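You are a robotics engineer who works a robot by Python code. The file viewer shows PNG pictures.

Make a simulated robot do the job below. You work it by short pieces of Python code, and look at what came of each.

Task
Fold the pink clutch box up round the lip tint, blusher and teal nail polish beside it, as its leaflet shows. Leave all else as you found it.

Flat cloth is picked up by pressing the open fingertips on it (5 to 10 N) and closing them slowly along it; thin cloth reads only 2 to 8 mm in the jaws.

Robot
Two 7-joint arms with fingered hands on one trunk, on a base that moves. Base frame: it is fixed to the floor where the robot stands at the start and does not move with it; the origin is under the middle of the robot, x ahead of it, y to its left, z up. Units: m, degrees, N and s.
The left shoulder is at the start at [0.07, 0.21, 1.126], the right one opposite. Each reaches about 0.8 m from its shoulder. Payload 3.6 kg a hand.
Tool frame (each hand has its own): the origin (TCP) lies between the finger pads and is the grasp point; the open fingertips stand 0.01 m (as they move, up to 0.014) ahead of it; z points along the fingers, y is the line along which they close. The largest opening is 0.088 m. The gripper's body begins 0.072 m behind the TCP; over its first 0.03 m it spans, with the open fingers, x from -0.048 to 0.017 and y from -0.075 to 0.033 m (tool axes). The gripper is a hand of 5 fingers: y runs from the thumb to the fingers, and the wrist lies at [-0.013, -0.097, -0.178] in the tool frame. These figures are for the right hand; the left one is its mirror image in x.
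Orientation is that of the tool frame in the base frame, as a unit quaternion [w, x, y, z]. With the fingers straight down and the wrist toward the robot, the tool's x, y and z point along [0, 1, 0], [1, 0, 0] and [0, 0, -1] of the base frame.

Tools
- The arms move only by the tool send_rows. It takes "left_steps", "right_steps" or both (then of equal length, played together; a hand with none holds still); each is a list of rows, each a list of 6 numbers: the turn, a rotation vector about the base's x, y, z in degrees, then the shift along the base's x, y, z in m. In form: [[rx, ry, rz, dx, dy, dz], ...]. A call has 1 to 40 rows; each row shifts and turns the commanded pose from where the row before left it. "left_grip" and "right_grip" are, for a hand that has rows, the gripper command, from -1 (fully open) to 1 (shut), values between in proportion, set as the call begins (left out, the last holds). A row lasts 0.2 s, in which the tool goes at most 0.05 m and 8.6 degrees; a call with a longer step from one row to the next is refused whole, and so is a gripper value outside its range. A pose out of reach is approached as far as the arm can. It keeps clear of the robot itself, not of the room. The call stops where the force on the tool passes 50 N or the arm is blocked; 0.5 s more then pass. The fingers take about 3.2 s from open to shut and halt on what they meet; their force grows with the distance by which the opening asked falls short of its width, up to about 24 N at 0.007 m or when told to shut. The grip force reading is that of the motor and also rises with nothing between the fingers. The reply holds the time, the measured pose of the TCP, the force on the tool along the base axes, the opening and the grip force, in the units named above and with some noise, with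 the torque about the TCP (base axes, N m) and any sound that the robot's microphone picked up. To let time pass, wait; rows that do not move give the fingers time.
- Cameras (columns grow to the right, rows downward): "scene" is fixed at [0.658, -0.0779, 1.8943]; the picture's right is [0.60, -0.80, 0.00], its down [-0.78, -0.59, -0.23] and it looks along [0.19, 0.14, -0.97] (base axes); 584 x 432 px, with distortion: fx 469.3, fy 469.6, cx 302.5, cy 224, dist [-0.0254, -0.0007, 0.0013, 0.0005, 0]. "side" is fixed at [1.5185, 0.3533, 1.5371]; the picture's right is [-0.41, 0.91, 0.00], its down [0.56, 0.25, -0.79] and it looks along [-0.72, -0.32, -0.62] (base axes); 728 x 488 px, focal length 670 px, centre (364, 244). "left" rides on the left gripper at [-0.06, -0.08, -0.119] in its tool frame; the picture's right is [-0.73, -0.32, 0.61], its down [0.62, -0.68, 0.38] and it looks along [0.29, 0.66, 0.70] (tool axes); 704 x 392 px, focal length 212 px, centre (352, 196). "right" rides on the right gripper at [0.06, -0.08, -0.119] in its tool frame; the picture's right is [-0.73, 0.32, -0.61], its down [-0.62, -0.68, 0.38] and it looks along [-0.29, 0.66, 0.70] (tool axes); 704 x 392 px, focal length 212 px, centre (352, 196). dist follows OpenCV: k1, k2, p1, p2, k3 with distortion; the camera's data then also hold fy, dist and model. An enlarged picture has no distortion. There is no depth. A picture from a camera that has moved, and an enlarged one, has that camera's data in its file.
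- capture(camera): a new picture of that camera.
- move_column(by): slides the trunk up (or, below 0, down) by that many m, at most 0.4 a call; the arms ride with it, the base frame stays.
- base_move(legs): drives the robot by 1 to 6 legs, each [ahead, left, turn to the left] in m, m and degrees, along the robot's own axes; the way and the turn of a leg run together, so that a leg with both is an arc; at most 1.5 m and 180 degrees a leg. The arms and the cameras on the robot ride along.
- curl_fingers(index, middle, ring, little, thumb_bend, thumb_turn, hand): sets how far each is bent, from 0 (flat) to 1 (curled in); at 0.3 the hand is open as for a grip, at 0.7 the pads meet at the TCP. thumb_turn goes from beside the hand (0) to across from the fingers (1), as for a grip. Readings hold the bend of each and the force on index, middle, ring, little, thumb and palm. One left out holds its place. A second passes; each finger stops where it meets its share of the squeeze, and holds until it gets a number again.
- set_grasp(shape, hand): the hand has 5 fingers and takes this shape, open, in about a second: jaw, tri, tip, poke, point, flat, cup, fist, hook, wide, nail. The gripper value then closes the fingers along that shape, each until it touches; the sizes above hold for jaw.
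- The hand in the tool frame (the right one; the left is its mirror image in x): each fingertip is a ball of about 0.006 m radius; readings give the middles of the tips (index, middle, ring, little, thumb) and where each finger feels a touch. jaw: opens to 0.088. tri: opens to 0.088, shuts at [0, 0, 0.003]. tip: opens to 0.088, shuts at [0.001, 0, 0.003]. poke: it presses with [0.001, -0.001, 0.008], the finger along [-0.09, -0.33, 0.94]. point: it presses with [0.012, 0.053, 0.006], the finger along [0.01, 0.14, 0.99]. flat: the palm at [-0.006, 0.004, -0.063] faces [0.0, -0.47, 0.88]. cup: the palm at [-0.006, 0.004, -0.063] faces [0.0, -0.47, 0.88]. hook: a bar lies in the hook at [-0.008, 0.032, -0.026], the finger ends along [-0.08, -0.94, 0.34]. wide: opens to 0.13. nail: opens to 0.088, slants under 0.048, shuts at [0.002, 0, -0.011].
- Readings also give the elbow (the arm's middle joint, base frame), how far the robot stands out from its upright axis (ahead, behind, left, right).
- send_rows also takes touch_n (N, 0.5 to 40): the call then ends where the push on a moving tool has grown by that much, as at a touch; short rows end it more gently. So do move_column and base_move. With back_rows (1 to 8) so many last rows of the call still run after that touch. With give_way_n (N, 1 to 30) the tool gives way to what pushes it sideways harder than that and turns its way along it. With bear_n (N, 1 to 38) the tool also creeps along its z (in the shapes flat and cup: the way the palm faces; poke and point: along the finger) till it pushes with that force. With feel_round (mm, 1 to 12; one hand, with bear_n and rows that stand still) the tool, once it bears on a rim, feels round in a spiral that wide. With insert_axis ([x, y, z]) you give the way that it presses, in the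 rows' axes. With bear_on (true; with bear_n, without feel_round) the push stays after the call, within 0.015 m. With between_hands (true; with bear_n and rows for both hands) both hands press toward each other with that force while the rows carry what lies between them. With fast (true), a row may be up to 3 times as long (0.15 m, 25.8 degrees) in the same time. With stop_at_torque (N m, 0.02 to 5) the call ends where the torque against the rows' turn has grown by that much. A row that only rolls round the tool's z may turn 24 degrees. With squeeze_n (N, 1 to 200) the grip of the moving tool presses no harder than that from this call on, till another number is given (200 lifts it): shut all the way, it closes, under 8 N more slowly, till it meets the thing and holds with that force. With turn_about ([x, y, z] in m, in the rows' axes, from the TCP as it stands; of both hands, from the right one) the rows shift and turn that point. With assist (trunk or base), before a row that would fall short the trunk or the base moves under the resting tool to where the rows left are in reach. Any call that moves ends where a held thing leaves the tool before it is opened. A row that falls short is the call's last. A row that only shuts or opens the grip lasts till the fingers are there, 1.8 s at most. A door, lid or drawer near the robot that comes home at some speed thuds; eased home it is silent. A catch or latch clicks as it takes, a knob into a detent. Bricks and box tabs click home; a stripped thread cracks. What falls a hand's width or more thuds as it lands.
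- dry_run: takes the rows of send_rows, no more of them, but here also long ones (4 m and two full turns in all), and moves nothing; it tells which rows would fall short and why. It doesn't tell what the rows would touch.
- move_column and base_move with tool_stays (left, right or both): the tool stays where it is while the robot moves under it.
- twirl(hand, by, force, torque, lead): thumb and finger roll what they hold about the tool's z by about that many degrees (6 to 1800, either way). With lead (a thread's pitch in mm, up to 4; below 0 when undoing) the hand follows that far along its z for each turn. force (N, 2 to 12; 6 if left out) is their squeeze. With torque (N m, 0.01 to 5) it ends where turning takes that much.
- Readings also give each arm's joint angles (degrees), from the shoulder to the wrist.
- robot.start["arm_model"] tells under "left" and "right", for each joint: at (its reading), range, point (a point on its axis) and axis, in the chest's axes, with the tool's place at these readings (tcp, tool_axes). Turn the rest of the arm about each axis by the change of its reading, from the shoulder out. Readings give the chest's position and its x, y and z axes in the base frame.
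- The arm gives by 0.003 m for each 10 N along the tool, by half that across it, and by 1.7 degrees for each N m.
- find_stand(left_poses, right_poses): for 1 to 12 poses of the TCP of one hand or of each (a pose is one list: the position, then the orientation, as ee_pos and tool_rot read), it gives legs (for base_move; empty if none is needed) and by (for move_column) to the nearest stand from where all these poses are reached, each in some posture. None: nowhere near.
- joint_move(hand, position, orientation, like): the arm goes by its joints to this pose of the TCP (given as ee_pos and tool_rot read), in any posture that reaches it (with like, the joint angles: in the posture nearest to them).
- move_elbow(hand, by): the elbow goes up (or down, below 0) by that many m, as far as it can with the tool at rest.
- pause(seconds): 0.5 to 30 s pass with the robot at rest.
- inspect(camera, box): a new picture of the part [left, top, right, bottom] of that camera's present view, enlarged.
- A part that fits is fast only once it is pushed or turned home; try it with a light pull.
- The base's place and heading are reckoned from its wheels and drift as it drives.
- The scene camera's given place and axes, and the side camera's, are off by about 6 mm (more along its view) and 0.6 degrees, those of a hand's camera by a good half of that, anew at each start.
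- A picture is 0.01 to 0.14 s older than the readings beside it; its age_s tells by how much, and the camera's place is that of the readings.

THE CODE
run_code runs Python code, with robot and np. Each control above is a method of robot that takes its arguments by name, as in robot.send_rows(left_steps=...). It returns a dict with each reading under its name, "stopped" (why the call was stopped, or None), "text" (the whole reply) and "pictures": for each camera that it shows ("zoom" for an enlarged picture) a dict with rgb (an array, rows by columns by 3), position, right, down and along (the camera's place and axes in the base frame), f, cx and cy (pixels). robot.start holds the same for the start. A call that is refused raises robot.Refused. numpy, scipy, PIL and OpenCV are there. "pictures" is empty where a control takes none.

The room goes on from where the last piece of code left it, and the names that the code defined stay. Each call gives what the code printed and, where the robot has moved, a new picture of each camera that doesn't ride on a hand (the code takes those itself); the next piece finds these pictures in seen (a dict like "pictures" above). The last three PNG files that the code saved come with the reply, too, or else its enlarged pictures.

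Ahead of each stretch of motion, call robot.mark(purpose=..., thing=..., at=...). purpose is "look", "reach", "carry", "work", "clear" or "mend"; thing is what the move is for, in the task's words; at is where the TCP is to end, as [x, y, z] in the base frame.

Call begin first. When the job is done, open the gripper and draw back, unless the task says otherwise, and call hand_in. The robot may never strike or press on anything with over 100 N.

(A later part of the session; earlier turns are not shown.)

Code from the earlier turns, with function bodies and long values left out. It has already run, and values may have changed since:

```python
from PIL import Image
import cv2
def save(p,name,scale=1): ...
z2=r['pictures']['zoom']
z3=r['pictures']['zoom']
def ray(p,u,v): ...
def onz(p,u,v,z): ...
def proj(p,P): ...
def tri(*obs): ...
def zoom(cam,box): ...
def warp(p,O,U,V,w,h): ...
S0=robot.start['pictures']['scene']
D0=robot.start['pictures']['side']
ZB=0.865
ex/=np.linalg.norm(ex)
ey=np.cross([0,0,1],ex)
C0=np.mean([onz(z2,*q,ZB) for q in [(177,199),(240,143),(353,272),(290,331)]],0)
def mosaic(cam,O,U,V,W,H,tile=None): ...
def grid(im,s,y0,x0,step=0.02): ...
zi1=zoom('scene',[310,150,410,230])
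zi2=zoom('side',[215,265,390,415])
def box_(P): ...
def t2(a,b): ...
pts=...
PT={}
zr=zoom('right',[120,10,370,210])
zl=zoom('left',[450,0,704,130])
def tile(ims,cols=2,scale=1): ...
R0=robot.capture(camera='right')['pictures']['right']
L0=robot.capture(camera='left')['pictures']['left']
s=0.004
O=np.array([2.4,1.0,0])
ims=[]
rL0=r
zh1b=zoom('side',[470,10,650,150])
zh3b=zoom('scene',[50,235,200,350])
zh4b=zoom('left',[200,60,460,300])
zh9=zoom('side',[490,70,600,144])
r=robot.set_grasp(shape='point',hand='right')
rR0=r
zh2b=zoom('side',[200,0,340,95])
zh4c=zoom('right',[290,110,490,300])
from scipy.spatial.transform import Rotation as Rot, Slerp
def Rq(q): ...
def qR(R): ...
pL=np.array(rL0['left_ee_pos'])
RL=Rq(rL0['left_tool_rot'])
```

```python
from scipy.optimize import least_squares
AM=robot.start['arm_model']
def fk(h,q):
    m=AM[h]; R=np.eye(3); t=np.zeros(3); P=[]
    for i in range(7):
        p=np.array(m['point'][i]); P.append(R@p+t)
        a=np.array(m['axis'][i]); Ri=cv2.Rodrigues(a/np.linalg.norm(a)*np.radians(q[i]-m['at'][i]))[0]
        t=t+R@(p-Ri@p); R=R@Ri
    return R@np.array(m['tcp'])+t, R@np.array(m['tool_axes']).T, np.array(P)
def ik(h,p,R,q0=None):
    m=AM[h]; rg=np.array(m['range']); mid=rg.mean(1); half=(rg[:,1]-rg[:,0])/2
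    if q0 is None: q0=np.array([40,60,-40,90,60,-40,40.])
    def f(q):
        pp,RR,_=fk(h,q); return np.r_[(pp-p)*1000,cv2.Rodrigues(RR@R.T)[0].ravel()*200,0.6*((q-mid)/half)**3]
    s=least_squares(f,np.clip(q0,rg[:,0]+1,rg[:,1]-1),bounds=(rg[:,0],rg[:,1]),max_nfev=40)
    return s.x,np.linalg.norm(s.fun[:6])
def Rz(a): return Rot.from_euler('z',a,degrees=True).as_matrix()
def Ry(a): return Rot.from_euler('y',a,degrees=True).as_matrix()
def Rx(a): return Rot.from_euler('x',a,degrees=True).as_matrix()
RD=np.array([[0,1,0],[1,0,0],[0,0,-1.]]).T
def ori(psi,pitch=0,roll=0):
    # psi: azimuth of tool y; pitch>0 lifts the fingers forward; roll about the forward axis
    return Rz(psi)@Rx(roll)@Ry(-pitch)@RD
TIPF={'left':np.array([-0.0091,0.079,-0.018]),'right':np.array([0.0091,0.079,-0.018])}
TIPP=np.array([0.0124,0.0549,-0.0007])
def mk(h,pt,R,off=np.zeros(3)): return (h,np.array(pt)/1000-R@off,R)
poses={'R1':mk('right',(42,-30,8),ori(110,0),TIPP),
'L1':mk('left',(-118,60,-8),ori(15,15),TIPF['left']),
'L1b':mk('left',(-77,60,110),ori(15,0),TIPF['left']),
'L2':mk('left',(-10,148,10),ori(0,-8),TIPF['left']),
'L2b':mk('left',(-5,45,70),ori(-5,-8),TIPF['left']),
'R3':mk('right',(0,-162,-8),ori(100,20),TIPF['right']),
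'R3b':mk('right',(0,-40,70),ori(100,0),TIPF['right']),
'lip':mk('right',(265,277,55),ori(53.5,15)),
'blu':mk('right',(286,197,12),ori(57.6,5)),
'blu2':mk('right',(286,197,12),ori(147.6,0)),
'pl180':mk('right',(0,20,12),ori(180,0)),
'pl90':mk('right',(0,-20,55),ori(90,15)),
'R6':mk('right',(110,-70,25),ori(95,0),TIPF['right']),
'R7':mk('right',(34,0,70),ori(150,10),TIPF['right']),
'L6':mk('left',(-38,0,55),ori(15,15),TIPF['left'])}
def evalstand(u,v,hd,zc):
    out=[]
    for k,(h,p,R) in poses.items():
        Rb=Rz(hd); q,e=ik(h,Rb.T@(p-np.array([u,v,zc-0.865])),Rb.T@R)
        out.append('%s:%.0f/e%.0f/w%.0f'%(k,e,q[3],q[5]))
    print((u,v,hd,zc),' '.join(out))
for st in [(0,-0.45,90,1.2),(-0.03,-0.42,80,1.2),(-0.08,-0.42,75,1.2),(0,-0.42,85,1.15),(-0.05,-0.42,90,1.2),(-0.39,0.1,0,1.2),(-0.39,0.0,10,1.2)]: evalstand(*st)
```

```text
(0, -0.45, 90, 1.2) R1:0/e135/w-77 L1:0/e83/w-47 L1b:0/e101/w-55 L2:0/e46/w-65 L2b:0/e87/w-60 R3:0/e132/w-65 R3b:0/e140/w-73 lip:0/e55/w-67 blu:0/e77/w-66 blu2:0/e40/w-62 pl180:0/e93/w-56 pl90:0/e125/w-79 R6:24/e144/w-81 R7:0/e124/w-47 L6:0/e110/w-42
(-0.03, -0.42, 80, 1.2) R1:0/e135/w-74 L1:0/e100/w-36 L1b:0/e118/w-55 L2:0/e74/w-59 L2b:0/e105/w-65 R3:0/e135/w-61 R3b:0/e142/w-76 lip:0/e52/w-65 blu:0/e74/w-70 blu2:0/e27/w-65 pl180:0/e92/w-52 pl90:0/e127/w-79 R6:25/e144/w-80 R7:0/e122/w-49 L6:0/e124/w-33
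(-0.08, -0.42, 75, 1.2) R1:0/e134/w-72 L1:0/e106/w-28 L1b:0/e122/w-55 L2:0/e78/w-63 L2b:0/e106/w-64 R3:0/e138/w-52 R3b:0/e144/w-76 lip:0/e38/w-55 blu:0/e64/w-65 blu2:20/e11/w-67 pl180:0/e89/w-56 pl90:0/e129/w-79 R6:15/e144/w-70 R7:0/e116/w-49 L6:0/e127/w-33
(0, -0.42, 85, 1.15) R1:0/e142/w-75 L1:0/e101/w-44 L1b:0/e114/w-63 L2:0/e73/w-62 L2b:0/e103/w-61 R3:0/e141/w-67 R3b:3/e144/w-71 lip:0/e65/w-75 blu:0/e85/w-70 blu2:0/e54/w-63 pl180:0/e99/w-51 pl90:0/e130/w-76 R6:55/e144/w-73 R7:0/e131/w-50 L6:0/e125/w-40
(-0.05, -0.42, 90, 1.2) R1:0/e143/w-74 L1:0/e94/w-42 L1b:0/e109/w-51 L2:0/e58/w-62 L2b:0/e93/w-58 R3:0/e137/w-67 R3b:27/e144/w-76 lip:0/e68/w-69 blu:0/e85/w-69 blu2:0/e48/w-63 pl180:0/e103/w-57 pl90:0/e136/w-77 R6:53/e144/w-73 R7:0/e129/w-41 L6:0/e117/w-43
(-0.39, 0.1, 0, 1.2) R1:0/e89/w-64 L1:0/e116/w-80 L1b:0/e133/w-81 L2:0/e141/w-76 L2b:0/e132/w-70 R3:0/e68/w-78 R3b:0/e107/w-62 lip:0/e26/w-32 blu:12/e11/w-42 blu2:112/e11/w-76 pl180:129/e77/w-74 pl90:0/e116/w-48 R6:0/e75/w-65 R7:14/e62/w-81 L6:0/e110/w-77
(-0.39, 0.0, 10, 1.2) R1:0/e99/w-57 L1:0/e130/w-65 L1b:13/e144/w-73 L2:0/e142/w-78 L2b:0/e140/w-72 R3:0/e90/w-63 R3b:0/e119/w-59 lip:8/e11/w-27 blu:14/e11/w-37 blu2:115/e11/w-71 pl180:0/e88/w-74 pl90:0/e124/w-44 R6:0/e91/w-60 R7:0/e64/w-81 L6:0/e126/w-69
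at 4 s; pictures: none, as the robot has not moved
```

```python
del poses['blu2']
for st in [(0,-0.49,80,1.22),(0.02,-0.50,78,1.22),(0,-0.48,72,1.22),(0,-0.48,78,1.27),(0.02,-0.48,78,1.25)]: evalstand(*st)
# fingertip zooms for the later calibration
cal0=dict(state=rR0,side_R=zoom('side',[205,35,326,116]),side_L=zoom('side',[465,70,586,151]),scene_L=zoom('scene',[110,235,207,307]))
def tipw(r,h,i=0): return np.array(r[h+'_ee_pos'])+Rq(r[h+'_tool_rot'])@np.array(r[h+'_fingertips'][i])
def crop(p,P,half=40,sc=6,rad=0.006):
    uv=proj(p,P); x0=int(uv[0])-half;y0=int(uv[1])-half
    im=Image.fromarray(p['rgb']).crop((x0,y0,x0+2*half,y0+2*half)).resize((2*half*sc,)*2,Image.LANCZOS); im=np.array(im)
    rr=p['f']*rad/((P-p['position'])@p['along'])
    cv2.circle(im,(int((uv[0]-x0)*sc),int((uv[1]-y0)*sc)),int(rr*sc),(0,255,0),1)
    print('crop origin',x0,y0,'pred',uv,'mm/px',rad/rr*1000)
    return im
tile([crop(cal0['side_R'],tipw(rR0,'right')),crop(cal0['side_L'],tipw(rR0,'left')),crop(cal0['scene_L'],tipw(rR0,'left'))],3).save('a.png'); print(rR0['left_fingertips'],rR0['left_bend'])
```

```text
(0, -0.49, 80, 1.22) R1:0/e118/w-73 L1:0/e77/w-47 L1b:0/e98/w-55 L2:0/e41/w-65 L2b:0/e85/w-60 R3:0/e125/w-61 R3b:0/e125/w-72 lip:30/e11/w-42 blu:0/e39/w-59 pl180:0/e66/w-55 pl90:0/e109/w-78 R6:0/e135/w-80 R7:0/e105/w-45 L6:0/e106/w-38
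(0.02, -0.5, 78, 1.22) R1:0/e113/w-73 L1:0/e74/w-47 L1b:0/e96/w-58 L2:0/e39/w-67 L2b:0/e85/w-60 R3:0/e122/w-62 R3b:0/e120/w-73 lip:46/e11/w-41 blu:0/e18/w-49 pl180:0/e56/w-56 pl90:0/e102/w-79 R6:0/e130/w-79 R7:0/e100/w-47 L6:0/e105/w-37
(0, -0.48, 72, 1.22) R1:0/e114/w-71 L1:0/e85/w-42 L1b:0/e107/w-53 L2:0/e61/w-61 L2b:0/e96/w-63 R3:0/e123/w-59 R3b:0/e121/w-75 lip:48/e11/w-39 blu:2/e11/w-45 pl180:0/e57/w-57 pl90:0/e104/w-79 R6:0/e131/w-78 R7:0/e100/w-47 L6:0/e113/w-25
(0, -0.48, 78, 1.27) R1:0/e112/w-66 L1:0/e72/w-45 L1b:0/e99/w-53 L2:0/e40/w-63 L2b:0/e86/w-61 R3:0/e115/w-52 R3b:0/e121/w-78 lip:41/e11/w-38 blu:0/e23/w-46 pl180:0/e59/w-54 pl90:0/e103/w-76 R6:0/e128/w-78 R7:0/e100/w-46 L6:0/e103/w-33
(0.02, -0.48, 78, 1.25) R1:0/e114/w-72 L1:0/e74/w-46 L1b:0/e100/w-52 L2:0/e46/w-63 L2b:0/e88/w-63 R3:0/e117/w-57 R3b:0/e120/w-77 lip:36/e11/w-41 blu:0/e33/w-53 pl180:0/e60/w-54 pl90:0/e103/w-80 R6:0/e129/w-80 R7:0/e102/w-47 L6:0/e105/w-33
crop origin 332 266 pred [372.0586 306.8699] mm/px 0.3034749376429099
crop origin 290 332 pred [330.9536 372.1645] mm/px 0.24850945659621987
crop origin 271 126 pred [311.3383 166.3295] mm/px 0.30316090490721254
[[-0.01, 0.0814, -0.021], [0.0071, -0.0059, -0.0481], [0.0216, -0.0091, -0.0513], [0.0279, -0.0138, -0.048], [-0.0907, -0.025, -0.0684]] [0.0, 1.0, 1.0, 0.94, 0.35, 0.01]
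at 4 s; pictures: a.png
```

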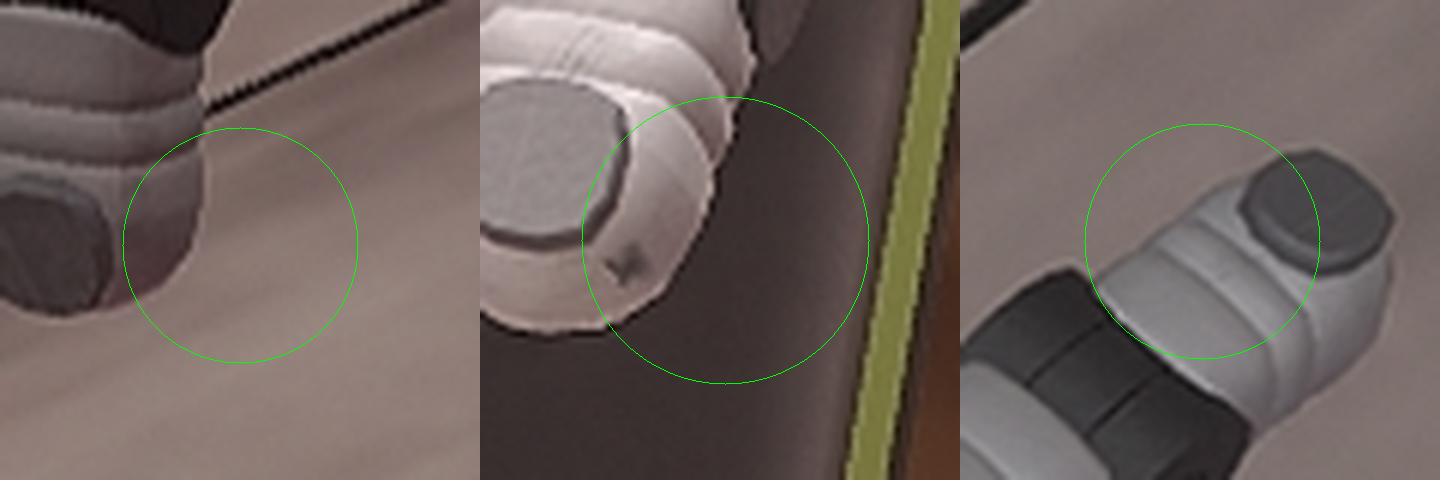

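```python
FT0=[('side',cal0['side_R'],(346.2,298.5),tipw(rR0,'right')),('side',cal0['side_L'],(304.2,363.3),tipw(rR0,'left')),('scene',cal0['scene_L'],(324.3,170.2),tipw(rR0,'left'))]
tgt=C0-0.455*ey; th=np.radians(72.0)
tw=Rz(-36)@np.array([tgt[0],tgt[1],0])*(th/2)/np.sin(th/2); print(tgt,tw)
robot.mark(purpose='reach',thing='pink clutch box',at=[0.55,-0.03,1.13])
r=robot.curl_fingers(hand='left',thumb_bend=0.99,thumb_turn=0.58)
r=robot.move_column(by=0.10)
r=robot.base_move(legs=[[float(tw[0]),float(tw[1]),72.0]])
print(r['text']); ST=r
L1=robot.capture(camera='left')['pictures']['left']; R1=robot.capture(camera='right')['pictures']['right']
tile([L1,R1],1,1.6).save('a.png')
```

```text
[ 0.5901 -0.5947  0.865 ] [ 0.1366 -0.885   0.    ]
time: 12.7
left_ee_pos: [0.5568, -0.0301, 1.1326]
left_tool_rot: [0.0, 0.155, 0.988, -0.002]
left_wrist_force: [-0.3, 0.2, -0.7]
left_ft_torque: [-0.01, -0.03, 0.01]
left_width: 0.0388
left_grasp_force: 0.1
left_shape: fingers
left_bend: [0.0, 1.0, 1.0, 1.0, 1.0, 0.8]
left_finger forces: [0.0, 0.0, 0.0, 0.1, 0.1, 0.0]
left_fingertips: [[-0.01, 0.0814, -0.021], [0.0071, -0.0059, -0.0481], [0.0213, -0.0077, -0.053], [0.0296, -0.0075, -0.0556], [-0.0212, 0.0302, -0.0293]]
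left_joint angles: [97.3, 58.5, -82.4, 116.1, 68.2, -80.8, 58.4]
left_elbow: [0.2425, -0.2141, 1.2537]
right_ee_pos: [1.021, -0.2147, 1.111]
right_tool_rot: [0.0, 0.155, 0.988, -0.001]
right_wrist_force: [-0.9, 0.1, -0.2]
right_ft_torque: [-0.02, 0.02, 0.02]
right_width: 0.0
right_grasp_force: 0.0
right_shape: point
right_bend: [0.29, 1.0, 1.0, 1.0, 0.99, 0.87]
right_finger forces: [0.1, 0.1, 0.0, 0.0, 0.1, 0.1]
right_fingertips: [[0.0115, 0.0531, 0.0], [-0.0078, -0.006, -0.0491], [-0.0209, -0.0087, -0.0516], [-0.0311, -0.009, -0.0564], [0.0146, 0.0262, -0.0222]]
right_joint angles: [-21.3, 126.9, 17.8, 122.3, 81.6, -41.9, 60.8]
right_elbow: [1.0768, -0.576, 1.3942]
trunk travel left (down, up): [-0.762, 0.178]
robot x, y, heading: [0.5986, -0.5947, 72.2]
stands out: [0.616, 0.267, 0.523, 0.53]
chest position: [0.599, -0.5912, 1.226]
chest axes: [[0.3063, 0.9519, -0.0025], [-0.9519, 0.3063, 0.0005], [0.0013, 0.0023, 1.0]]
cut short: leg 1
at 13 s; pictures: scene, side, a.png
```

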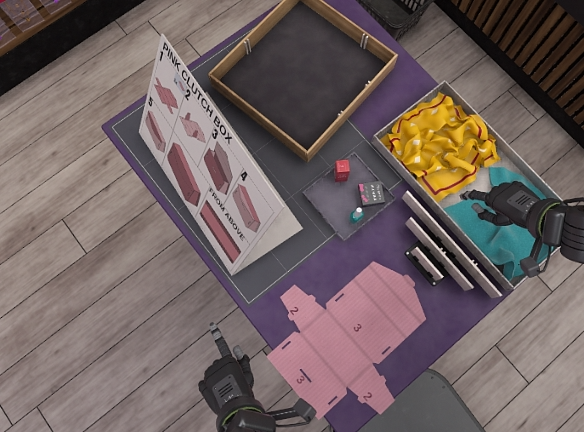

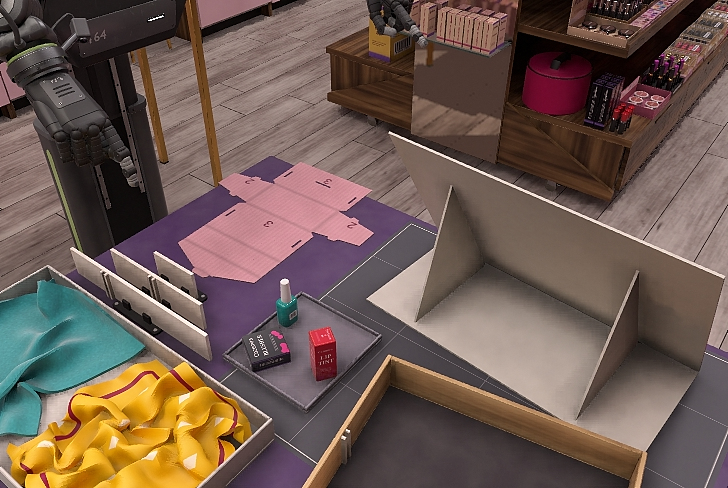

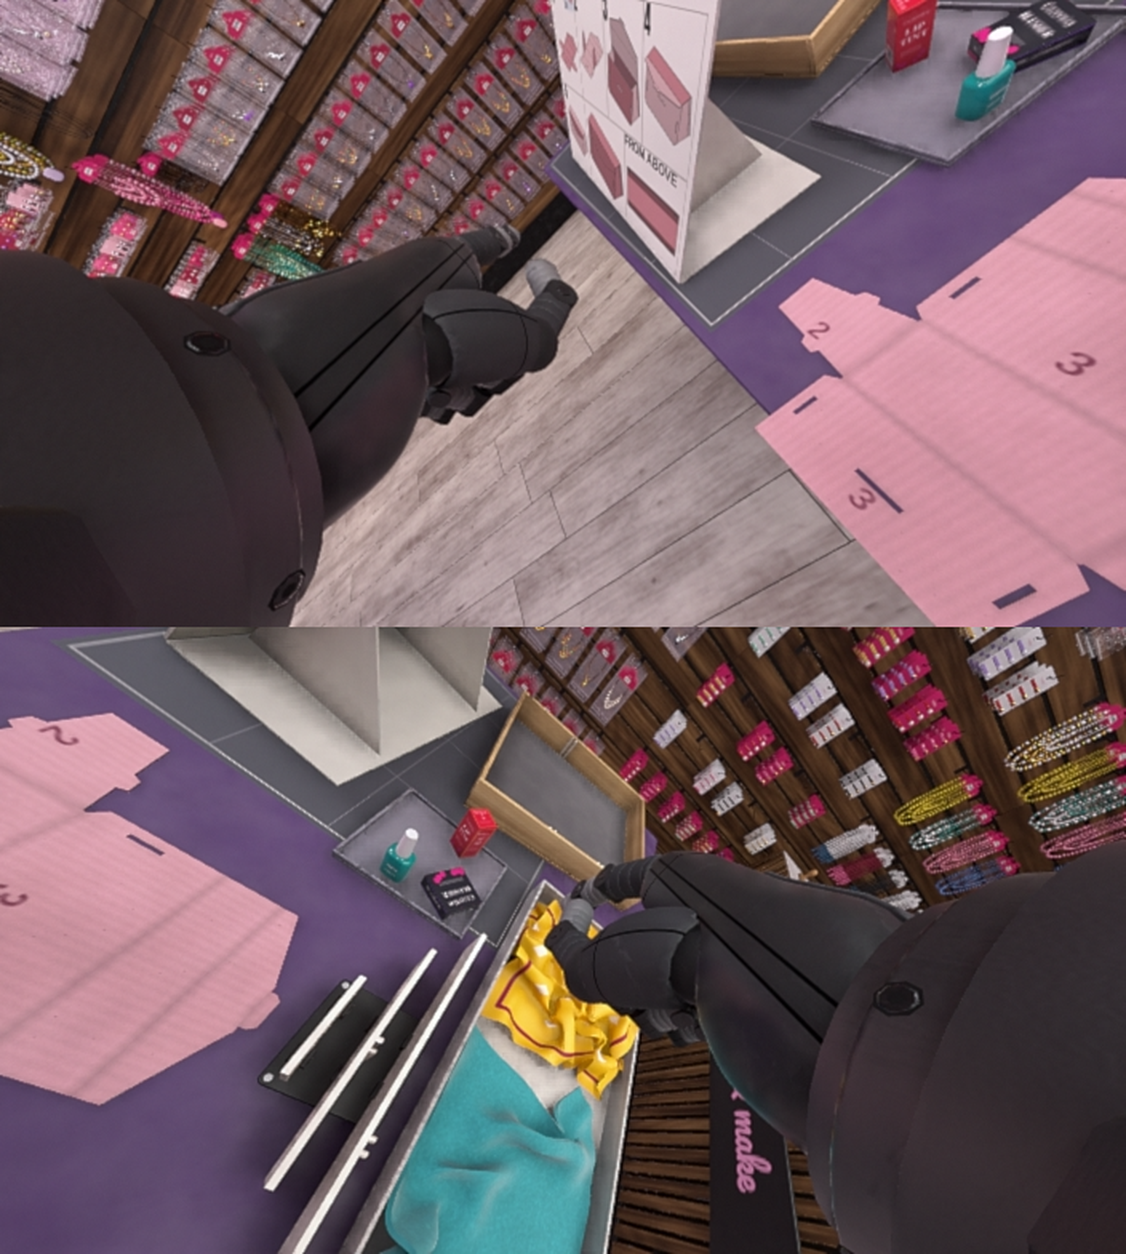

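```python
print(ST['stopped'])
def px2uv(c,r_): return np.array([250-r_*0.25+0.6,200-c*0.25-0.25])
half=[(1134,1497),(1134,1183),(1092,1156),(1097,1146),(1212,1126),(1224,1149),(1272,1140),(1283,1113),(1436,1086),(1436,919),(1283,892),(1272,865),(1224,856),(1212,879),(1097,859),(1092,850),(1134,822),(1134,258),(885,154),(862,154),(862,133),(846,112)]
hp=np.array([px2uv(*q) for q in half]); OUT=np.vstack([hp,hp[::-1]*[1,-1]])/1000
print(hp)
from scipy.spatial import cKDTree
from scipy.ndimage import map_coordinates
def pinkmask(rgb):
    a=rgb.astype(float); R,G,B=a[...,0],a[...,1],a[...,2]
    m=((R>140)&(R-G>28)&(R-G<90)&(R-B>12)&(B-G>-2)&(G>85)).astype(np.uint8)
    n,lab,st,_=cv2.connectedComponentsWithStats(m); k=1+np.argmax(st[1:,4]); return (lab==k).astype(np.uint8)
def samples():
    P=[];N=[]
    for a,b in zip(OUT,np.roll(OUT,-1,0)):
        L=np.linalg.norm(b-a)
        if L<0.011: continue
        t=(b-a)/L
        for s_ in np.arange(0.003,L-0.002,0.004): P.append(a+t*s_);N.append([t[1],-t[0]])
    return np.array(P),np.array(N)
SP,SN=samples()
def fit_view(p,init=(0,0,0)):
    m=pinkmask(p['rgb']); h,w=m.shape
    cs=max(cv2.findContours(m,cv2.RETR_EXTERNAL,cv2.CHAIN_APPROX_NONE)[0],key=len)[:,0]+0.5
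    cs=cs[(cs[:,0]>3)&(cs[:,1]>3)&(cs[:,0]<w-3)&(cs[:,1]<h-3)]
    Q=np.array([box_(onz(p,*c,ZB))[:2] for c in cs])/1000; T=cKDTree(Q)
    def Hm(x,P):
        d=1+P@x[6:8]; return (P+P@x[:4].reshape(2,2)+x[4:6])/d[:,None]
    x=np.zeros(8)
    W3=lambda P:C0+P[:,:1]*ex+P[:,1:]*ey
    for it,thr in enumerate([0.025,0.02,0.015,0.01,0.008,0.005,0.004,0.003,0.002,0.002]):
        P=Hm(x,SP); uv=proj(p,W3(P)); ok=(uv[:,0]>8)&(uv[:,1]>8)&(uv[:,0]<w-8)&(uv[:,1]<h-8)
        d,i=T.query(P); ok&=d<thr
        x=least_squares(lambda x:np.r_[((Hm(x,SP[ok])-Q[i[ok]])*SN[ok]).sum(1)*1000,x[:4]*20,x[6:8]*10],x,loss='soft_l1').x
    # subpixel
    P=Hm(x,SP); uv=proj(p,W3(P)); ut=proj(p,W3(Hm(x,SP+1e-4*np.c_[-SN[:,1],SN[:,0]])))-uv; un=proj(p,W3(Hm(x,SP+1e-4*SN)))-uv
    n=np.c_[ut[:,1],-ut[:,0]]; n/=np.linalg.norm(n,axis=1)[:,None]; n*=np.sign((n*un).sum(1))[:,None]
    red=p['rgb'][...,0].astype(float); ss=np.arange(-3,3.01,0.1); out=[]
    for k in np.where(ok)[0]:
        q=uv[k]+ss[:,None]*n[k]; pr=map_coordinates(red,[q[:,1]-0.5,q[:,0]-0.5],order=1); mid=(pr[0]+pr[-1])/2
        j=np.where(pr<mid)[0]
        if len(j) and pr[0]-pr[-1]>30: out.append((k,*q[j[0]],*n[k]))
    print('n',len(out),'shift',x[4:6]*1000,x[:4]); return np.array(out)
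zL1=zoom('left',[450,100,704,392]); zR1=zoom('right',[0,40,250,310])
VIEWS=[('scene',z2,0),('side',z3,0),('right',zr,0),('left',zl,0),('left',zL1,1),('right',zR1,1)]
EDG=[fit_view(p) for _,p,_ in VIEWS]
def zoom_at(cam,P,k=6):
    p0={'scene':S0,'side':D0}.get(cam) or robot.capture(camera=cam)['pictures'][cam]
    h,w=p0['rgb'].shape[:2]; u,v=proj(p0,P); tw,th=w/k,h/k
    x=np.clip(u-tw/2,0,w-tw);y=np.clip(v-th/2,0,h-th); return zoom(cam,[x,y,x+tw,y+th])
cal1=[(c,h,zoom_at(c,tipw(ST,h))) for c in ['scene','side'] for h in ['left','right']]
tile([crop(p,tipw(ST,h),half=80,sc=4) for c,h,p in cal1],2).save('a.png')
```

```text
None
[[-123.65  -83.75]
 [ -45.15  -83.75]
 [ -38.4   -73.25]
 [ -35.9   -74.5 ]
 [ -30.9  -103.25]
 [ -36.65 -106.25]
 [ -34.4  -118.25]
 [ -27.65 -121.  ]
 [ -20.9  -159.25]
 [  20.85 -159.25]
 [  27.6  -121.  ]
 [  34.35 -118.25]
 [  36.6  -106.25]
 [  30.85 -103.25]
 [  35.85  -74.5 ]
 [  38.1   -73.25]
 [  45.1   -83.75]
 [ 186.1   -83.75]
 [ 212.1   -21.5 ]
 [ 212.1   -15.75]
 [ 217.35  -15.75]
 [ 222.6   -11.75]]
n 284 shift [-0.2976  0.156 ] [-0.0025  0.0001 -0.0003 -0.0029]
n 284 shift [ 2.8253 -4.6742] [0.0085 0.0034 0.0017 0.0099]
n 284 shift [-1.2246  4.0265] [ 0.0068 -0.0013  0.0022  0.0083]
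n 126 shift [-0.537   1.0754] [ 0.0114 -0.0051  0.006   0.0143]
n 155 shift [3.7831 3.5319] [ 0.0098 -0.0092  0.0091  0.0078]
n 121 shift [-0.7214  3.3217] [ 0.0118 -0.0095  0.0022  0.0103]
crop origin 212 140 pred [292.8951 220.3107] mm/px 0.2582642359949687
crop origin 209 137 pred [289.8201 217.7768] mm/px 0.2926856203705507
crop origin 284 162 pred [364.5029 242.8542] mm/px 0.248707767157628
crop origin 284 163 pred [364.8239 243.1979] mm/px 0.19581555868863032
at 13 s; pictures: a.png
```

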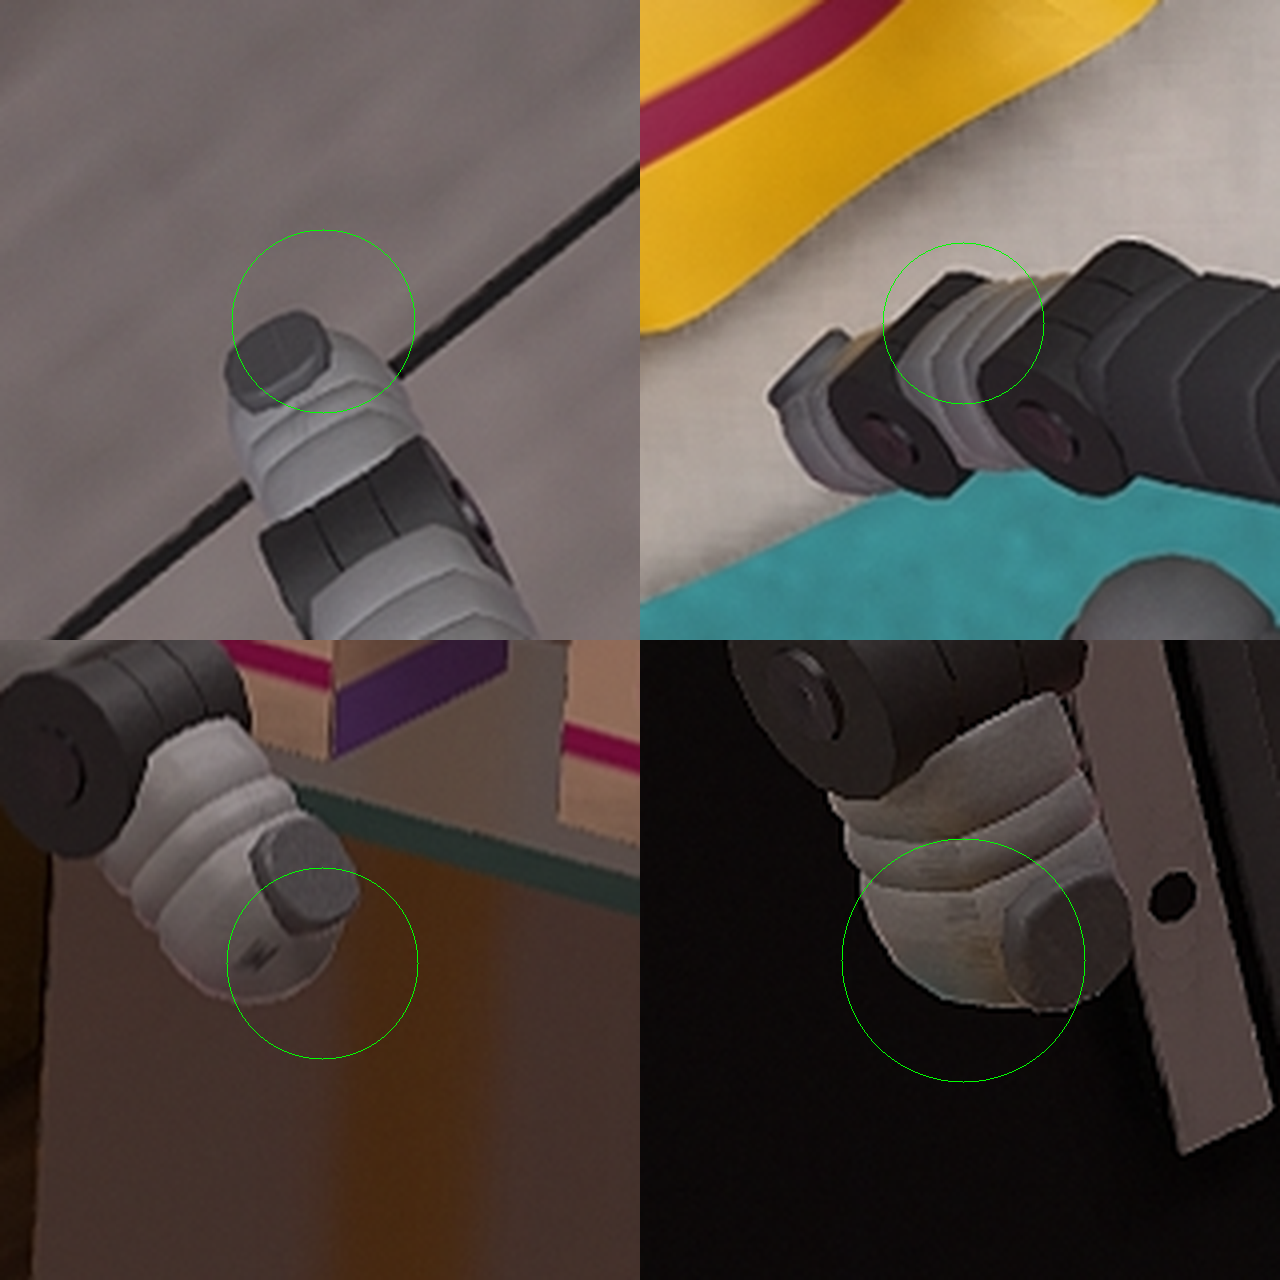

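```python
FT1=[(c,p,uv,tipw(ST,h)) for (c,h,p),uv in zip(cal1,[(290.8,243.8),(263.5,240.8),(345.8,228.3),(371.5,223.5)])]
CAMS=['scene','side','left','right']
def camR(p): 
    M=np.array([p['right'],p['down'],p['along']]).T; u,_,vt=np.linalg.svd(M); return u@vt
def odo(x,P): return (np.asarray(P)-C0)@Rz(x[26]).T+C0+np.r_[x[24:26],0]/1000
def corr(p,cam,x=None,late=1,extra=np.zeros(6)):
    x=XC if x is None else x
    e=x[6*CAMS.index(cam):][:6]+extra; R=camR(p); pos=np.array(p['position'])+R@e[:3]/1000; R=R@Rot.from_rotvec(np.radians(e[3:])).as_matrix()
    if cam in('scene','side') or not late: pos=odo(x,pos); R=Rz(x[26])@R
    q=dict(p); q.update(position=pos,right=R[:,0],down=R[:,1],along=R[:,2]); return q
ZTOUCH=None
def resid(x,show=False):
    out=[]
    for i,c in enumerate(CAMS):
        sg=np.array([4,4,7,.4,.4,.4]) if i<2 else np.array([2.3,2.3,3.5,.23,.23,.23]); out.append(x[6*i:6*i+6]/sg)
    out.append(x[24:27]/[15,15,1.5])
    Rb=Rz(x[30]); P=C0+x[27:30]/1000+(1+x[31]/100)*(SP[:,:1]*(Rb@ex))+(1+x[32]/100)*(SP[:,1:]*(Rb@ey)); out.append([(x[31]-x[32])/0.3])
    for j,((c,p,late),E) in enumerate(zip(VIEWS,EDG)):
        ext=np.zeros(6) if j<2 else x[33+6*(j-2):][:6]
        if j>=2: out.append(ext/[.4,.4,.4,.06,.06,.06])
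        rr=((proj(corr(p,c,x,late,ext),P[E[:,0].astype(int)])-E[:,1:3])*E[:,3:5]).sum(1); out.append(rr/1.0)
        if show: print(c,'rms px',rr.std(),rr.mean())
    for L,late in((FT0,0),(FT1,1)):
        for c,p,uv,T in L:
            rr=proj(corr(p,c,x),T if late else odo(x,T))-uv; out.append(rr/3)
            if show: print('tip',c,rr)
    a=corr(zi1,'scene',x);b=corr(zi2,'side',x)
    for k,(pa,pb) in pts.items():
        o1,d1=ray(a,pa[0]/2,pa[1]/2);o2,d2=ray(b,pb[0]/2,pb[1]/2);n=np.cross(d1,d2); out.append([(o2-o1)@n/np.linalg.norm(n)/0.0007])
    if ZTOUCH: out.append([(C0[2]+x[29]/1000-ZTOUCH)/0.0004])
    return np.concatenate(out)
sol=least_squares(resid,np.zeros(57),loss='soft_l1',f_scale=2); XC=sol.x; resid(XC,True)
print(XC[:24].reshape(4,6)); print('odo',XC[24:27],'box',XC[27:33]); print('sd',np.sqrt(np.diag(np.linalg.inv(sol.jac.T@sol.jac)))[24:33])
```

```text
scene rms px 0.11797109268838052 -0.0003809078314286462
side rms px 0.17661026824016637 -0.015616671812016852
right rms px 0.16429510644143464 0.016429635558861615
left rms px 0.1710790773931855 -0.04944636891070438
left rms px 0.14665545172742595 -0.06039385499943386
right rms px 0.13336060346941186 -0.1042651181967167
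tip side [3.9412 0.3385]
tip side [-1.2717  2.3916]
tip scene [1.2639 2.2586]
tip scene [0.4556 0.764 ]
tip scene [ 0.2653 -2.1253]
tip side [-0.7518 -1.3239]
tip side [-0.0266 -0.1693]
[[ -1.6278   1.2909 -11.3791   0.2443   0.0405   0.0892]
 [  0.8772  -0.9202  -4.2423  -0.1844   0.2812   0.0195]
 [  3.3949   0.6521   1.091   -0.104   -0.0239  -0.0297]
 [ -0.5698   3.6031   3.0877  -0.0489   0.188   -0.0568]]
odo [ 6.0044  0.4688 -0.3501] box [ 5.5568  1.0845 -2.9729 -0.4408  1.3233  1.3165]
sd [0.7215 0.6837 0.0719 0.5918 0.6115 0.6653 0.0853 0.143  0.1523]
at 13 s; pictures: none, as the robot has not moved
```

```python
TH=1.5
def setframe():
    global BO,BRot,SC
    BO=C0+XC[27:30]/1000-np.array([0,0,TH/1000]); BRot=Rz(XC[30])@np.array([ex,ey,[0,0,1]]).T; SC=1+XC[31]/100
setframe()
def W_(b): return BO+np.asarray(b,float)@BRot.T/1000
def B_(w): return (np.asarray(w,float)-BO)@BRot*1000
def cz(cam,box): return corr(zoom(cam,box),cam)
def cap(cam): return corr(robot.capture(camera=cam)['pictures'][cam],cam)
def look(cam,b,size=250):
    p0=corr({'scene':S0,'side':D0}[cam],cam) if cam in('scene','side') else cap(cam)
    h,w=p0['rgb'].shape[:2]; P=W_(b); u,v=proj(p0,P); th=min(h,max(h/6,p0['f']*size/1000/((P-p0['position'])@p0['along']))); tw=th*w/h
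    x=np.clip(u-tw/2,0,w-tw);y=np.clip(v-th/2,0,h-th); return cz(cam,[x,y,x+tw,y+th])
CMD={}
def meas(h,r=None):
    r=r or ST; return B_(r[h+'_ee_pos']),BRot.T@Rq(r[h+'_tool_rot'])
def sync(h): CMD[h]=meas(h)
sync('left');sync('right')
def tipoff(h,i=0): return np.array(ST[h+'_fingertips'][i])*1000
def tipb(h,i=0): p,R=meas(h); return p+R@tipoff(h,i)
from scipy.interpolate import PchipInterpolator
def plan(h,wps,off=None,v=35,w=7,start=None,n=None,ease=True):
    """wps: list of (point in box mm, R or None); point is the tool point off. Returns TCP poses per row."""
    off=tipoff(h) if off is None else np.asarray(off,float)
    p0,R0_=start or CMD[h]; P=[p0+R0_@off];Rs=[R0_]
    for p,R in wps: P.append(np.asarray(p,float)); Rs.append(Rs[-1] if R is None else R)
    P=np.array(P); rot=Rot.from_matrix(Rs)
    dt=[max(np.linalg.norm(P[i+1]-P[i])/v,np.degrees((rot[i+1]*rot[i].inv()).magnitude())/w,1e-3) for i in range(len(P)-1)]
    t=np.r_[0,np.cumsum(dt)]; n=n or max(1,int(np.ceil(t[-1]+(1.0 if ease and t[-1]>1 else 0))))
    wt=np.ones(n)
    if ease and n>=3: wt[0]=0.55;wt[-1]=0.45
    s=np.minimum(np.cumsum(wt)/wt.sum()*t[-1],t[-1]); PP=PchipInterpolator(t,P)(s); RR=Slerp(t,rot)(s).as_matrix()
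    return [(p-R@off,R) for p,R in zip(PP,RR)]
def rows(h,poses,start=None):
    p0,R0_=start or CMD[h]; out=[]
    for p,R in poses:
        out.append([float(a) for a in np.r_[BRot@np.degrees(Rot.from_matrix(R@R0_.T).as_rotvec()),BRot@(p-p0)/1000]]); p0,R0_=p,R
    return out
SKIP=('ee_pos','tool_rot','ft_torque','fingertips','trunk travel','robot x','stands out','chest axes','shape','wrist_force','mean force','elbow','grasp_force','width','bend','finger forces','joint angles')
def report(r,hs=('left','right')):
    print('stopped:',r['stopped'],'|',' | '.join(l for l in r['text'].split('\n') if not any(k in l.split(':')[0] for k in SKIP)))
    for h in hs:
        p,R=meas(h); F=r.get(h+'_mean force',r[h+'_wrist_force'])
        print(' ',h,'tcp',p.round(1),'tip',tipb(h).round(1),'err',(p-CMD[h][0]).round(1),'%.1fdeg'%np.degrees(Rot.from_matrix(R@CMD[h][1].T).magnitude()),'F',(BRot.T@np.array(F)).round(2),'ff',r[h+'_finger forces'],'w',r[h+'_width'],'q',np.round(r[h+'_joint angles']).astype(int),'elb',B_(r[h+'_elbow']).round())
def go(left=None,right=None,dry=False,quiet=False,**kw):
    global ST
    d={h:ps for h,ps in(('left',left),('right',right)) if ps}; n=max(len(p) for p in d.values())
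    a={h+'_steps':rows(h,ps+[ps[-1]]*(n-len(ps))) for h,ps in d.items()}
    if dry: print(n,'rows:',robot.dry_run(**a)['text']); return
    r=robot.send_rows(**a,**kw); ST=r
    for h,ps in d.items(): CMD[h]=ps[-1]
    if not quiet or r['stopped']: report(r)
    if r['stopped'] or 'bear_n' in kw:
        for h in d: sync(h)
    return r
zt=look('scene',(0,0,0),420)
im,_=warp(zt,W_((150,200,0)),-BRot[:,1]*0.0004,-BRot[:,0]*0.0004,1000,750); Image.fromarray(grid(im,0.0004,0.2,0.15)).save('a.png')
for k,(a,b) in pts.items():
    X,e=tri((corr(zi1,'scene'),a[0]/2,a[1]/2),(corr(zi2,'side'),b[0]/2,b[1]/2)); PT[k]=B_(X); print(k,PT[k].round(1),np.round(e,4))
print(tipb('left'),tipb('right'),B_(ST['chest position']))
OL=ori(15,10); ORr=ori(108,0)
pl=plan('left',[((-165,100,110),ori(40,6)),((-150,62,-5),OL)]); pr=plan('right',[((120,-18,170),ori(102,0)),((48,-20,25),ORr)],n=len(pl))
go(left=pl,right=pr,dry=True)
print(robot.dry_run(left_steps=[[0,0,0,0,0.35,0]])['text']); print(robot.dry_run(right_steps=[[0,0,0,0.2,0,0]])['text'])
```

```text
lip1 [264.6 301.4  70.5] [0. 0.]
lip2 [286.6 285.1  70.6] [0.0001 0.0001]
lip3 [270.6 262.7  70.8] [0.0001 0.0001]
lip4 [248.1 279.2  70.3] [0. 0.]
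bl1 [280.5 236.4  24.8] [0.0001 0.0001]
bl2 [323.9 208.8  24.4] [0.0002 0.0002]
bl3 [296.5 165.2  24.3] [0. 0.]
bl4 [252.5 193.2  23.7] [0.0001 0.0001]
cap [224.  183.5  80. ] [0.0001 0.0001]
tray_far_left [330.3 303.1  12. ] [0.0005 0.0005]
tray_far_right [326.4 157.6  10.6] [0.0003 0.0003]
[-135.7788  167.6443  292.7573] [332.8122  59.3152 250.3645] [   6.2943 -451.9318  365.4729]
12 rows: right hand would fall short: row 9, 10, 11, 12 (row 9: joint 1, 2 at its end (1 is at the shoulder); short by 0.009 m and 0.0 degrees; another posture of the arm reaches the last pose; with assist the robot looks for a place from which the rows are in reach)
left fingertips at the last pose, as now bent (base frame): [[0.553, -0.055, 0.856], [0.461, -0.041, 0.867], [0.458, -0.028, 0.871], [0.457, -0.019, 0.874], [0.501, -0.068, 0.854]]
right fingertips at the last pose, as now bent (base frame): [[0.731, -0.178, 0.886], [0.756, -0.235, 0.935], [0.769, -0.236, 0.938], [0.779, -0.236, 0.942], [0.729, -0.206, 0.908]]
left hand would fall short: row 1 (row 1: the arm is stretched; short by 0.107 m and 0.0 degrees; no clear posture reaches the last pose from here; it does with the base 0.2 m ahead and 0.0 to the left; with assist the robot looks for a place from which the rows are in reach)
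left fingertips at the last pose, as now bent (base frame): [[0.589, 0.396, 1.153], [0.545, 0.318, 1.18], [0.532, 0.32, 1.185], [0.524, 0.323, 1.188], [0.584, 0.343, 1.161]]
every row is in reach
right fingertips at the last pose, as now bent (base frame): [[1.226, -0.161, 1.111], [1.226, -0.223, 1.161], [1.238, -0.229, 1.164], [1.247, -0.233, 1.168], [1.214, -0.186, 1.133]]
at 13 s; pictures: scene, side, a.png
```

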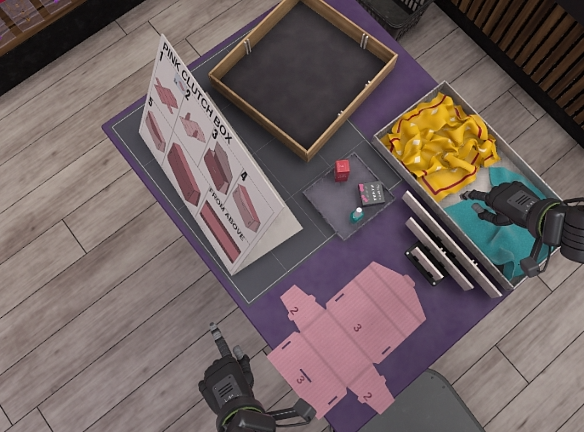

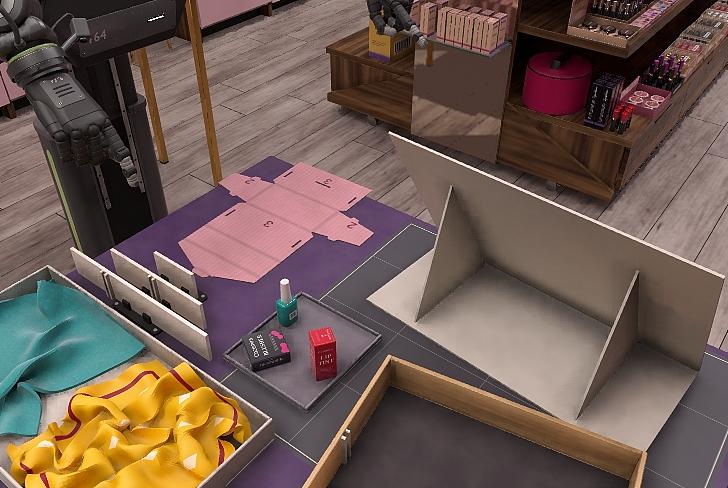

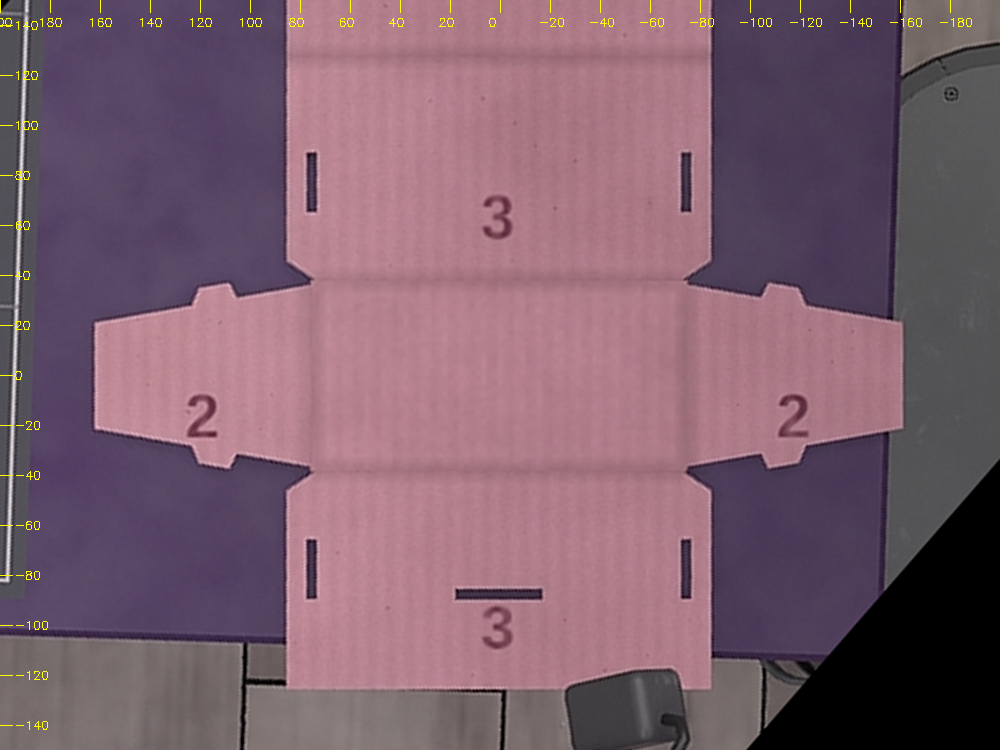

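```python
def chest(): 
    M=np.array(ST['chest axes']).T; u,_,vt=np.linalg.svd(M); return np.array(ST['chest position']),u@vt
def to_chest(p,R): cp,cR=chest(); return cR.T@(W_(p)-cp),cR.T@BRot@R
def family(h,p,R,q0=None,zs=(-0.28,-0.24,-0.2,-0.15,-0.1,-0.05,0,0.05,0.1,0.15)):
    pc,Rc=to_chest(p,R); rg=np.array(AM[h]['range']); q=np.array([0,30,-40,110,60,-50,40.]) if q0 is None else np.array(q0,float)
    for ze in zs:
        def f(q):
            pp,RR,P=fk(h,q); return np.r_[(pp-pc)*1000,cv2.Rodrigues(RR@Rc.T)[0].ravel()*200,(P[3][2]-ze)*50]
        s=least_squares(f,q,max_nfev=60); q=s.x; cp,cR=chest()
        print('  ze',ze,q.round(),'err %.1f'%np.linalg.norm(s.fun[:6]),'OK' if ((q>rg[:,0])&(q<rg[:,1])).all() else '--',B_(cp+cR@fk(h,q)[2][3]).round())
family('right',*pr[-1])
print('R3'); R_=ori(110,15); family('right',np.array([0,-162,-8])-R_@[10,81.4,-21],R_)
print('pl180'); family('right',np.array([0,20,14]),ori(180,0))
print('L'); family('left',*pl[-1])
```

```text
ze -0.28 [ 13.  21. -45. 128.   8. -87.  30.] err 0.0 -- [ 323. -327.   85.]
  ze -0.24 [ 27.  31. -60. 128.  14. -84.  46.] err 0.0 -- [ 369. -282.  125.]
  ze -0.2 [ 39.  35. -73. 128.  18. -81.  57.] err 0.0 -- [ 393. -246.  165.]
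  ze -0.15 [ 55.  37. -89. 128.  21. -77.  70.] err 0.0 OK [ 405. -209.  215.]
  ze -0.1 [  69.   36. -104.  128.   23.  -72.   82.] err 0.0 OK [ 402. -177.  264.]
  ze -0.05 [  82.   32. -118.  128.   24.  -67.   93.] err 0.0 OK [ 388. -151.  314.]
  ze 0 [  93.   25. -130.  128.   24.  -62.  106.] err 0.0 OK [ 360. -130.  364.]
  ze 0.05 [ 104.   16. -141.  128.   23.  -56.  121.] err 0.0 OK [ 316. -116.  414.]
  ze 0.1 [ 114.    1. -152.  128.   18.  -50.  143.] err 0.0 -- [ 242. -114.  464.]
  ze 0.15 [ 124.  -24. -165.  128.    4.  -44.  181.] err 0.1 -- [ 115. -148.  495.]
R3
  ze -0.28 [-12.  34. -70. 131. -42. -62.  57.] err 0.0 OK [ 365. -465.   99.]
  ze -0.24 [-42.  13. -39. 131. -32. -40.  19.] err 0.0 OK [ 256. -596.  126.]
  ze -0.2 [-54.  -5. -27. 131. -10. -31. -18.] err 0.0 OK [ 158. -631.  166.]
  ze -0.15 [-63. -26. -17. 131.  19. -33. -63.] err 0.0 -- [  58. -619.  216.]
  ze -0.1 [-69. -47. -10. 131.  36. -44. -96.] err 0.0 -- [ -24. -563.  266.]
  ze -0.05 [ -73.  -75.    1.  131.   42.  -63. -125.] err 0.0 -- [ -80. -443.  316.]
  ze 0 [  44.  -89.  126.  131.   40.  -73. -138.] err 0.2 -- [ -82. -366.  331.]
  ze 0.05 [  90.  -73.  180.  131.   36.  -83. -151.] err 0.3 -- [ -62. -290.  337.]
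  ze 0.1 [  90.  -73.  181.  131.   36.  -83. -151.] err 0.5 -- [ -62. -290.  337.]
  ze 0.15 [  91.  -73.  181.  131.   36.  -83. -151.] err 0.7 -- [ -62. -290.  337.]
pl180
  ze -0.28 [ 27. -10. -19.  83.  36. -98. -65.] err 0.1 -- [ 174. -238.  111.]
  ze -0.24 [  24.  -25.   -2.   83.   15. -105.  -79.] err 0.0 -- [ 106. -252.  125.]
  ze -0.2 [  27.  -40.   18.   83.   -7. -106.  -96.] err 0.0 -- [  44. -254.  165.]
  ze -0.15 [  37.  -52.   41.   83.  -26. -102. -110.] err 0.0 -- [   7. -245.  215.]
  ze -0.1 [  53.  -59.   69.   83.  -41.  -95. -120.] err 0.0 -- [ -10. -230.  265.]
  ze -0.05 [  75.  -60.  101.   83.  -54.  -87. -128.] err 0.0 -- [ -11. -210.  315.]
  ze 0 [  96.  -54.  133.   83.  -67.  -75. -134.] err 0.0 -- [   7. -185.  365.]
  ze 0.05 [ 108.  -40.  162.   83.  -84.  -59. -139.] err 0.0 -- [  54. -152.  415.]
  ze 0.1 [ 111.  -20.  187.   83. -110.  -38. -136.] err 0.1 -- [ 140. -118.  439.]
  ze 0.15 [ 111.  -20.  187.   83. -110.  -38. -136.] err 0.2 -- [ 140. -118.  439.]
L
  ze -0.28 [  18.    9.   26.   81.   48. -103.  -86.] err 0.0 -- [-246. -240.   88.]
  ze -0.24 [ 13.  35.  -5.  81.  80. -78. -74.] err 0.0 OK [-359. -261.  125.]
  ze -0.2 [ 17.  47. -23.  81.  94. -65. -73.] err 0.0 OK [-402. -253.  165.]
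  ze -0.15 [ 30.  57. -48.  81. 111. -52. -77.] err 0.0 OK [-431. -233.  215.]
  ze -0.1 [ 52.  62. -83.  81. 132. -41. -86.] err 0.0 OK [-441. -206.  265.]
  ze -0.05 [  78.   60. -122.   81.  163.  -33. -105.] err 0.0 OK [-431. -171.  315.]
  ze 0 [  97.   46. -158.   81.  211.  -36. -137.] err 0.0 -- [-387. -122.  365.]
  ze 0.05 [ 100.   27. -185.   81.  248.  -51. -157.] err 0.1 -- [-309.  -78.  387.]
  ze 0.1 [ 100.   27. -185.   81.  248.  -51. -157.] err 0.3 -- [-308.  -78.  387.]
  ze 0.15 [ 100.   27. -185.   81.  249.  -51. -157.] err 0.4 -- [-308.  -78.  387.]
at 13 s; pictures: none, as the robot has not moved
```

```python
offR=tipoff('right'); pR=np.array([48,-20,85])-ORr@offR
q1,e=ik('right',*to_chest(pR,ORr),q0=np.array([69,36,-104,128,23,-72,82.])); print(q1,e)
q0=np.array(ST['right_joint angles']); cp,cR=chest()
for s_ in np.linspace(0,1,11):
    p,R,P=fk('right',q0+(q1-q0)*s_); print(B_(cp+cR@(p+R@offR/1000)).round(),B_(cp+cR@P[3]).round(),B_(cp+cR@P[5]).round())
family('right',*CMD['right'],q0=[60,50,-60,122,60,-70,50],zs=np.arange(-0.2,0.2,0.04))
```

```text
[  90.5285   33.4068 -113.7525  133.4053   34.7113  -69.6918   91.7102] 0.021805273744109715
[331.  58. 252.] [ 470. -334.  534.] [340. -94. 429.]
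[399.  34. 238.] [ 497. -379.  502.] [ 391. -121.  413.]
[430.  12. 206.] [ 516. -407.  458.] [ 419. -142.  382.]
[424.   0. 166.] [ 527. -417.  407.] [ 423. -151.  345.]
[384.   1. 129.] [ 530. -406.  357.] [ 403. -147.  309.]
[322.   8. 103.] [ 525. -377.  316.] [ 363. -136.  283.]
[247.  14.  91.] [ 512. -334.  288.] [ 309. -124.  269.]
[172.  13.  88.] [ 491. -284.  279.] [ 250. -118.  265.]
[109.   3.  89.] [ 464. -232.  288.] [ 194. -123.  267.]
[ 66. -11.  88.] [ 432. -186.  315.] [ 147. -137.  267.]
[ 48. -20.  85.] [ 395. -150.  356.] [ 117. -155.  263.]
  ze -0.2 [  39.   22.    4.  122.   27. -123.   10.] err 0.0 -- [ 360. -217.  165.]
  ze -0.16 [  40.   41.   -7.  122.   45. -111.   28.] err 0.0 -- [ 437. -255.  205.]
  ze -0.12 [  43.   53.  -17.  122.   54. -102.   36.] err 0.0 -- [ 475. -277.  245.]
  ze -0.07999999999999999 [ 51.  62. -29. 122.  60. -94.  42.] err 0.0 -- [ 498. -294.  285.]
  ze -0.03999999999999998 [ 63.  69. -46. 122.  64. -85.  46.] err 0.0 -- [ 511. -307.  325.]
  ze 2.7755575615628914e-17 [ 85.  73. -72. 122.  68. -78.  49.] err 0.0 OK [ 517. -318.  365.]
  ze 0.040000000000000036 [ 113.   73. -104.  122.   72.  -70.   52.] err 0.0 OK [ 517. -325.  405.]
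  ze 0.08000000000000002 [ 136.   69. -131.  122.   75.  -61.   55.] err 0.0 OK [ 510. -331.  445.]
  ze 0.12000000000000005 [ 150.   63. -148.  122.   78.  -53.   58.] err 0.0 -- [ 497. -334.  485.]
  ze 0.1600000000000001 [ 157.   55. -160.  122.   81.  -44.   60.] err 0.0 -- [ 476. -334.  525.]
at 13 s; pictures: none, as the robot has not moved
```

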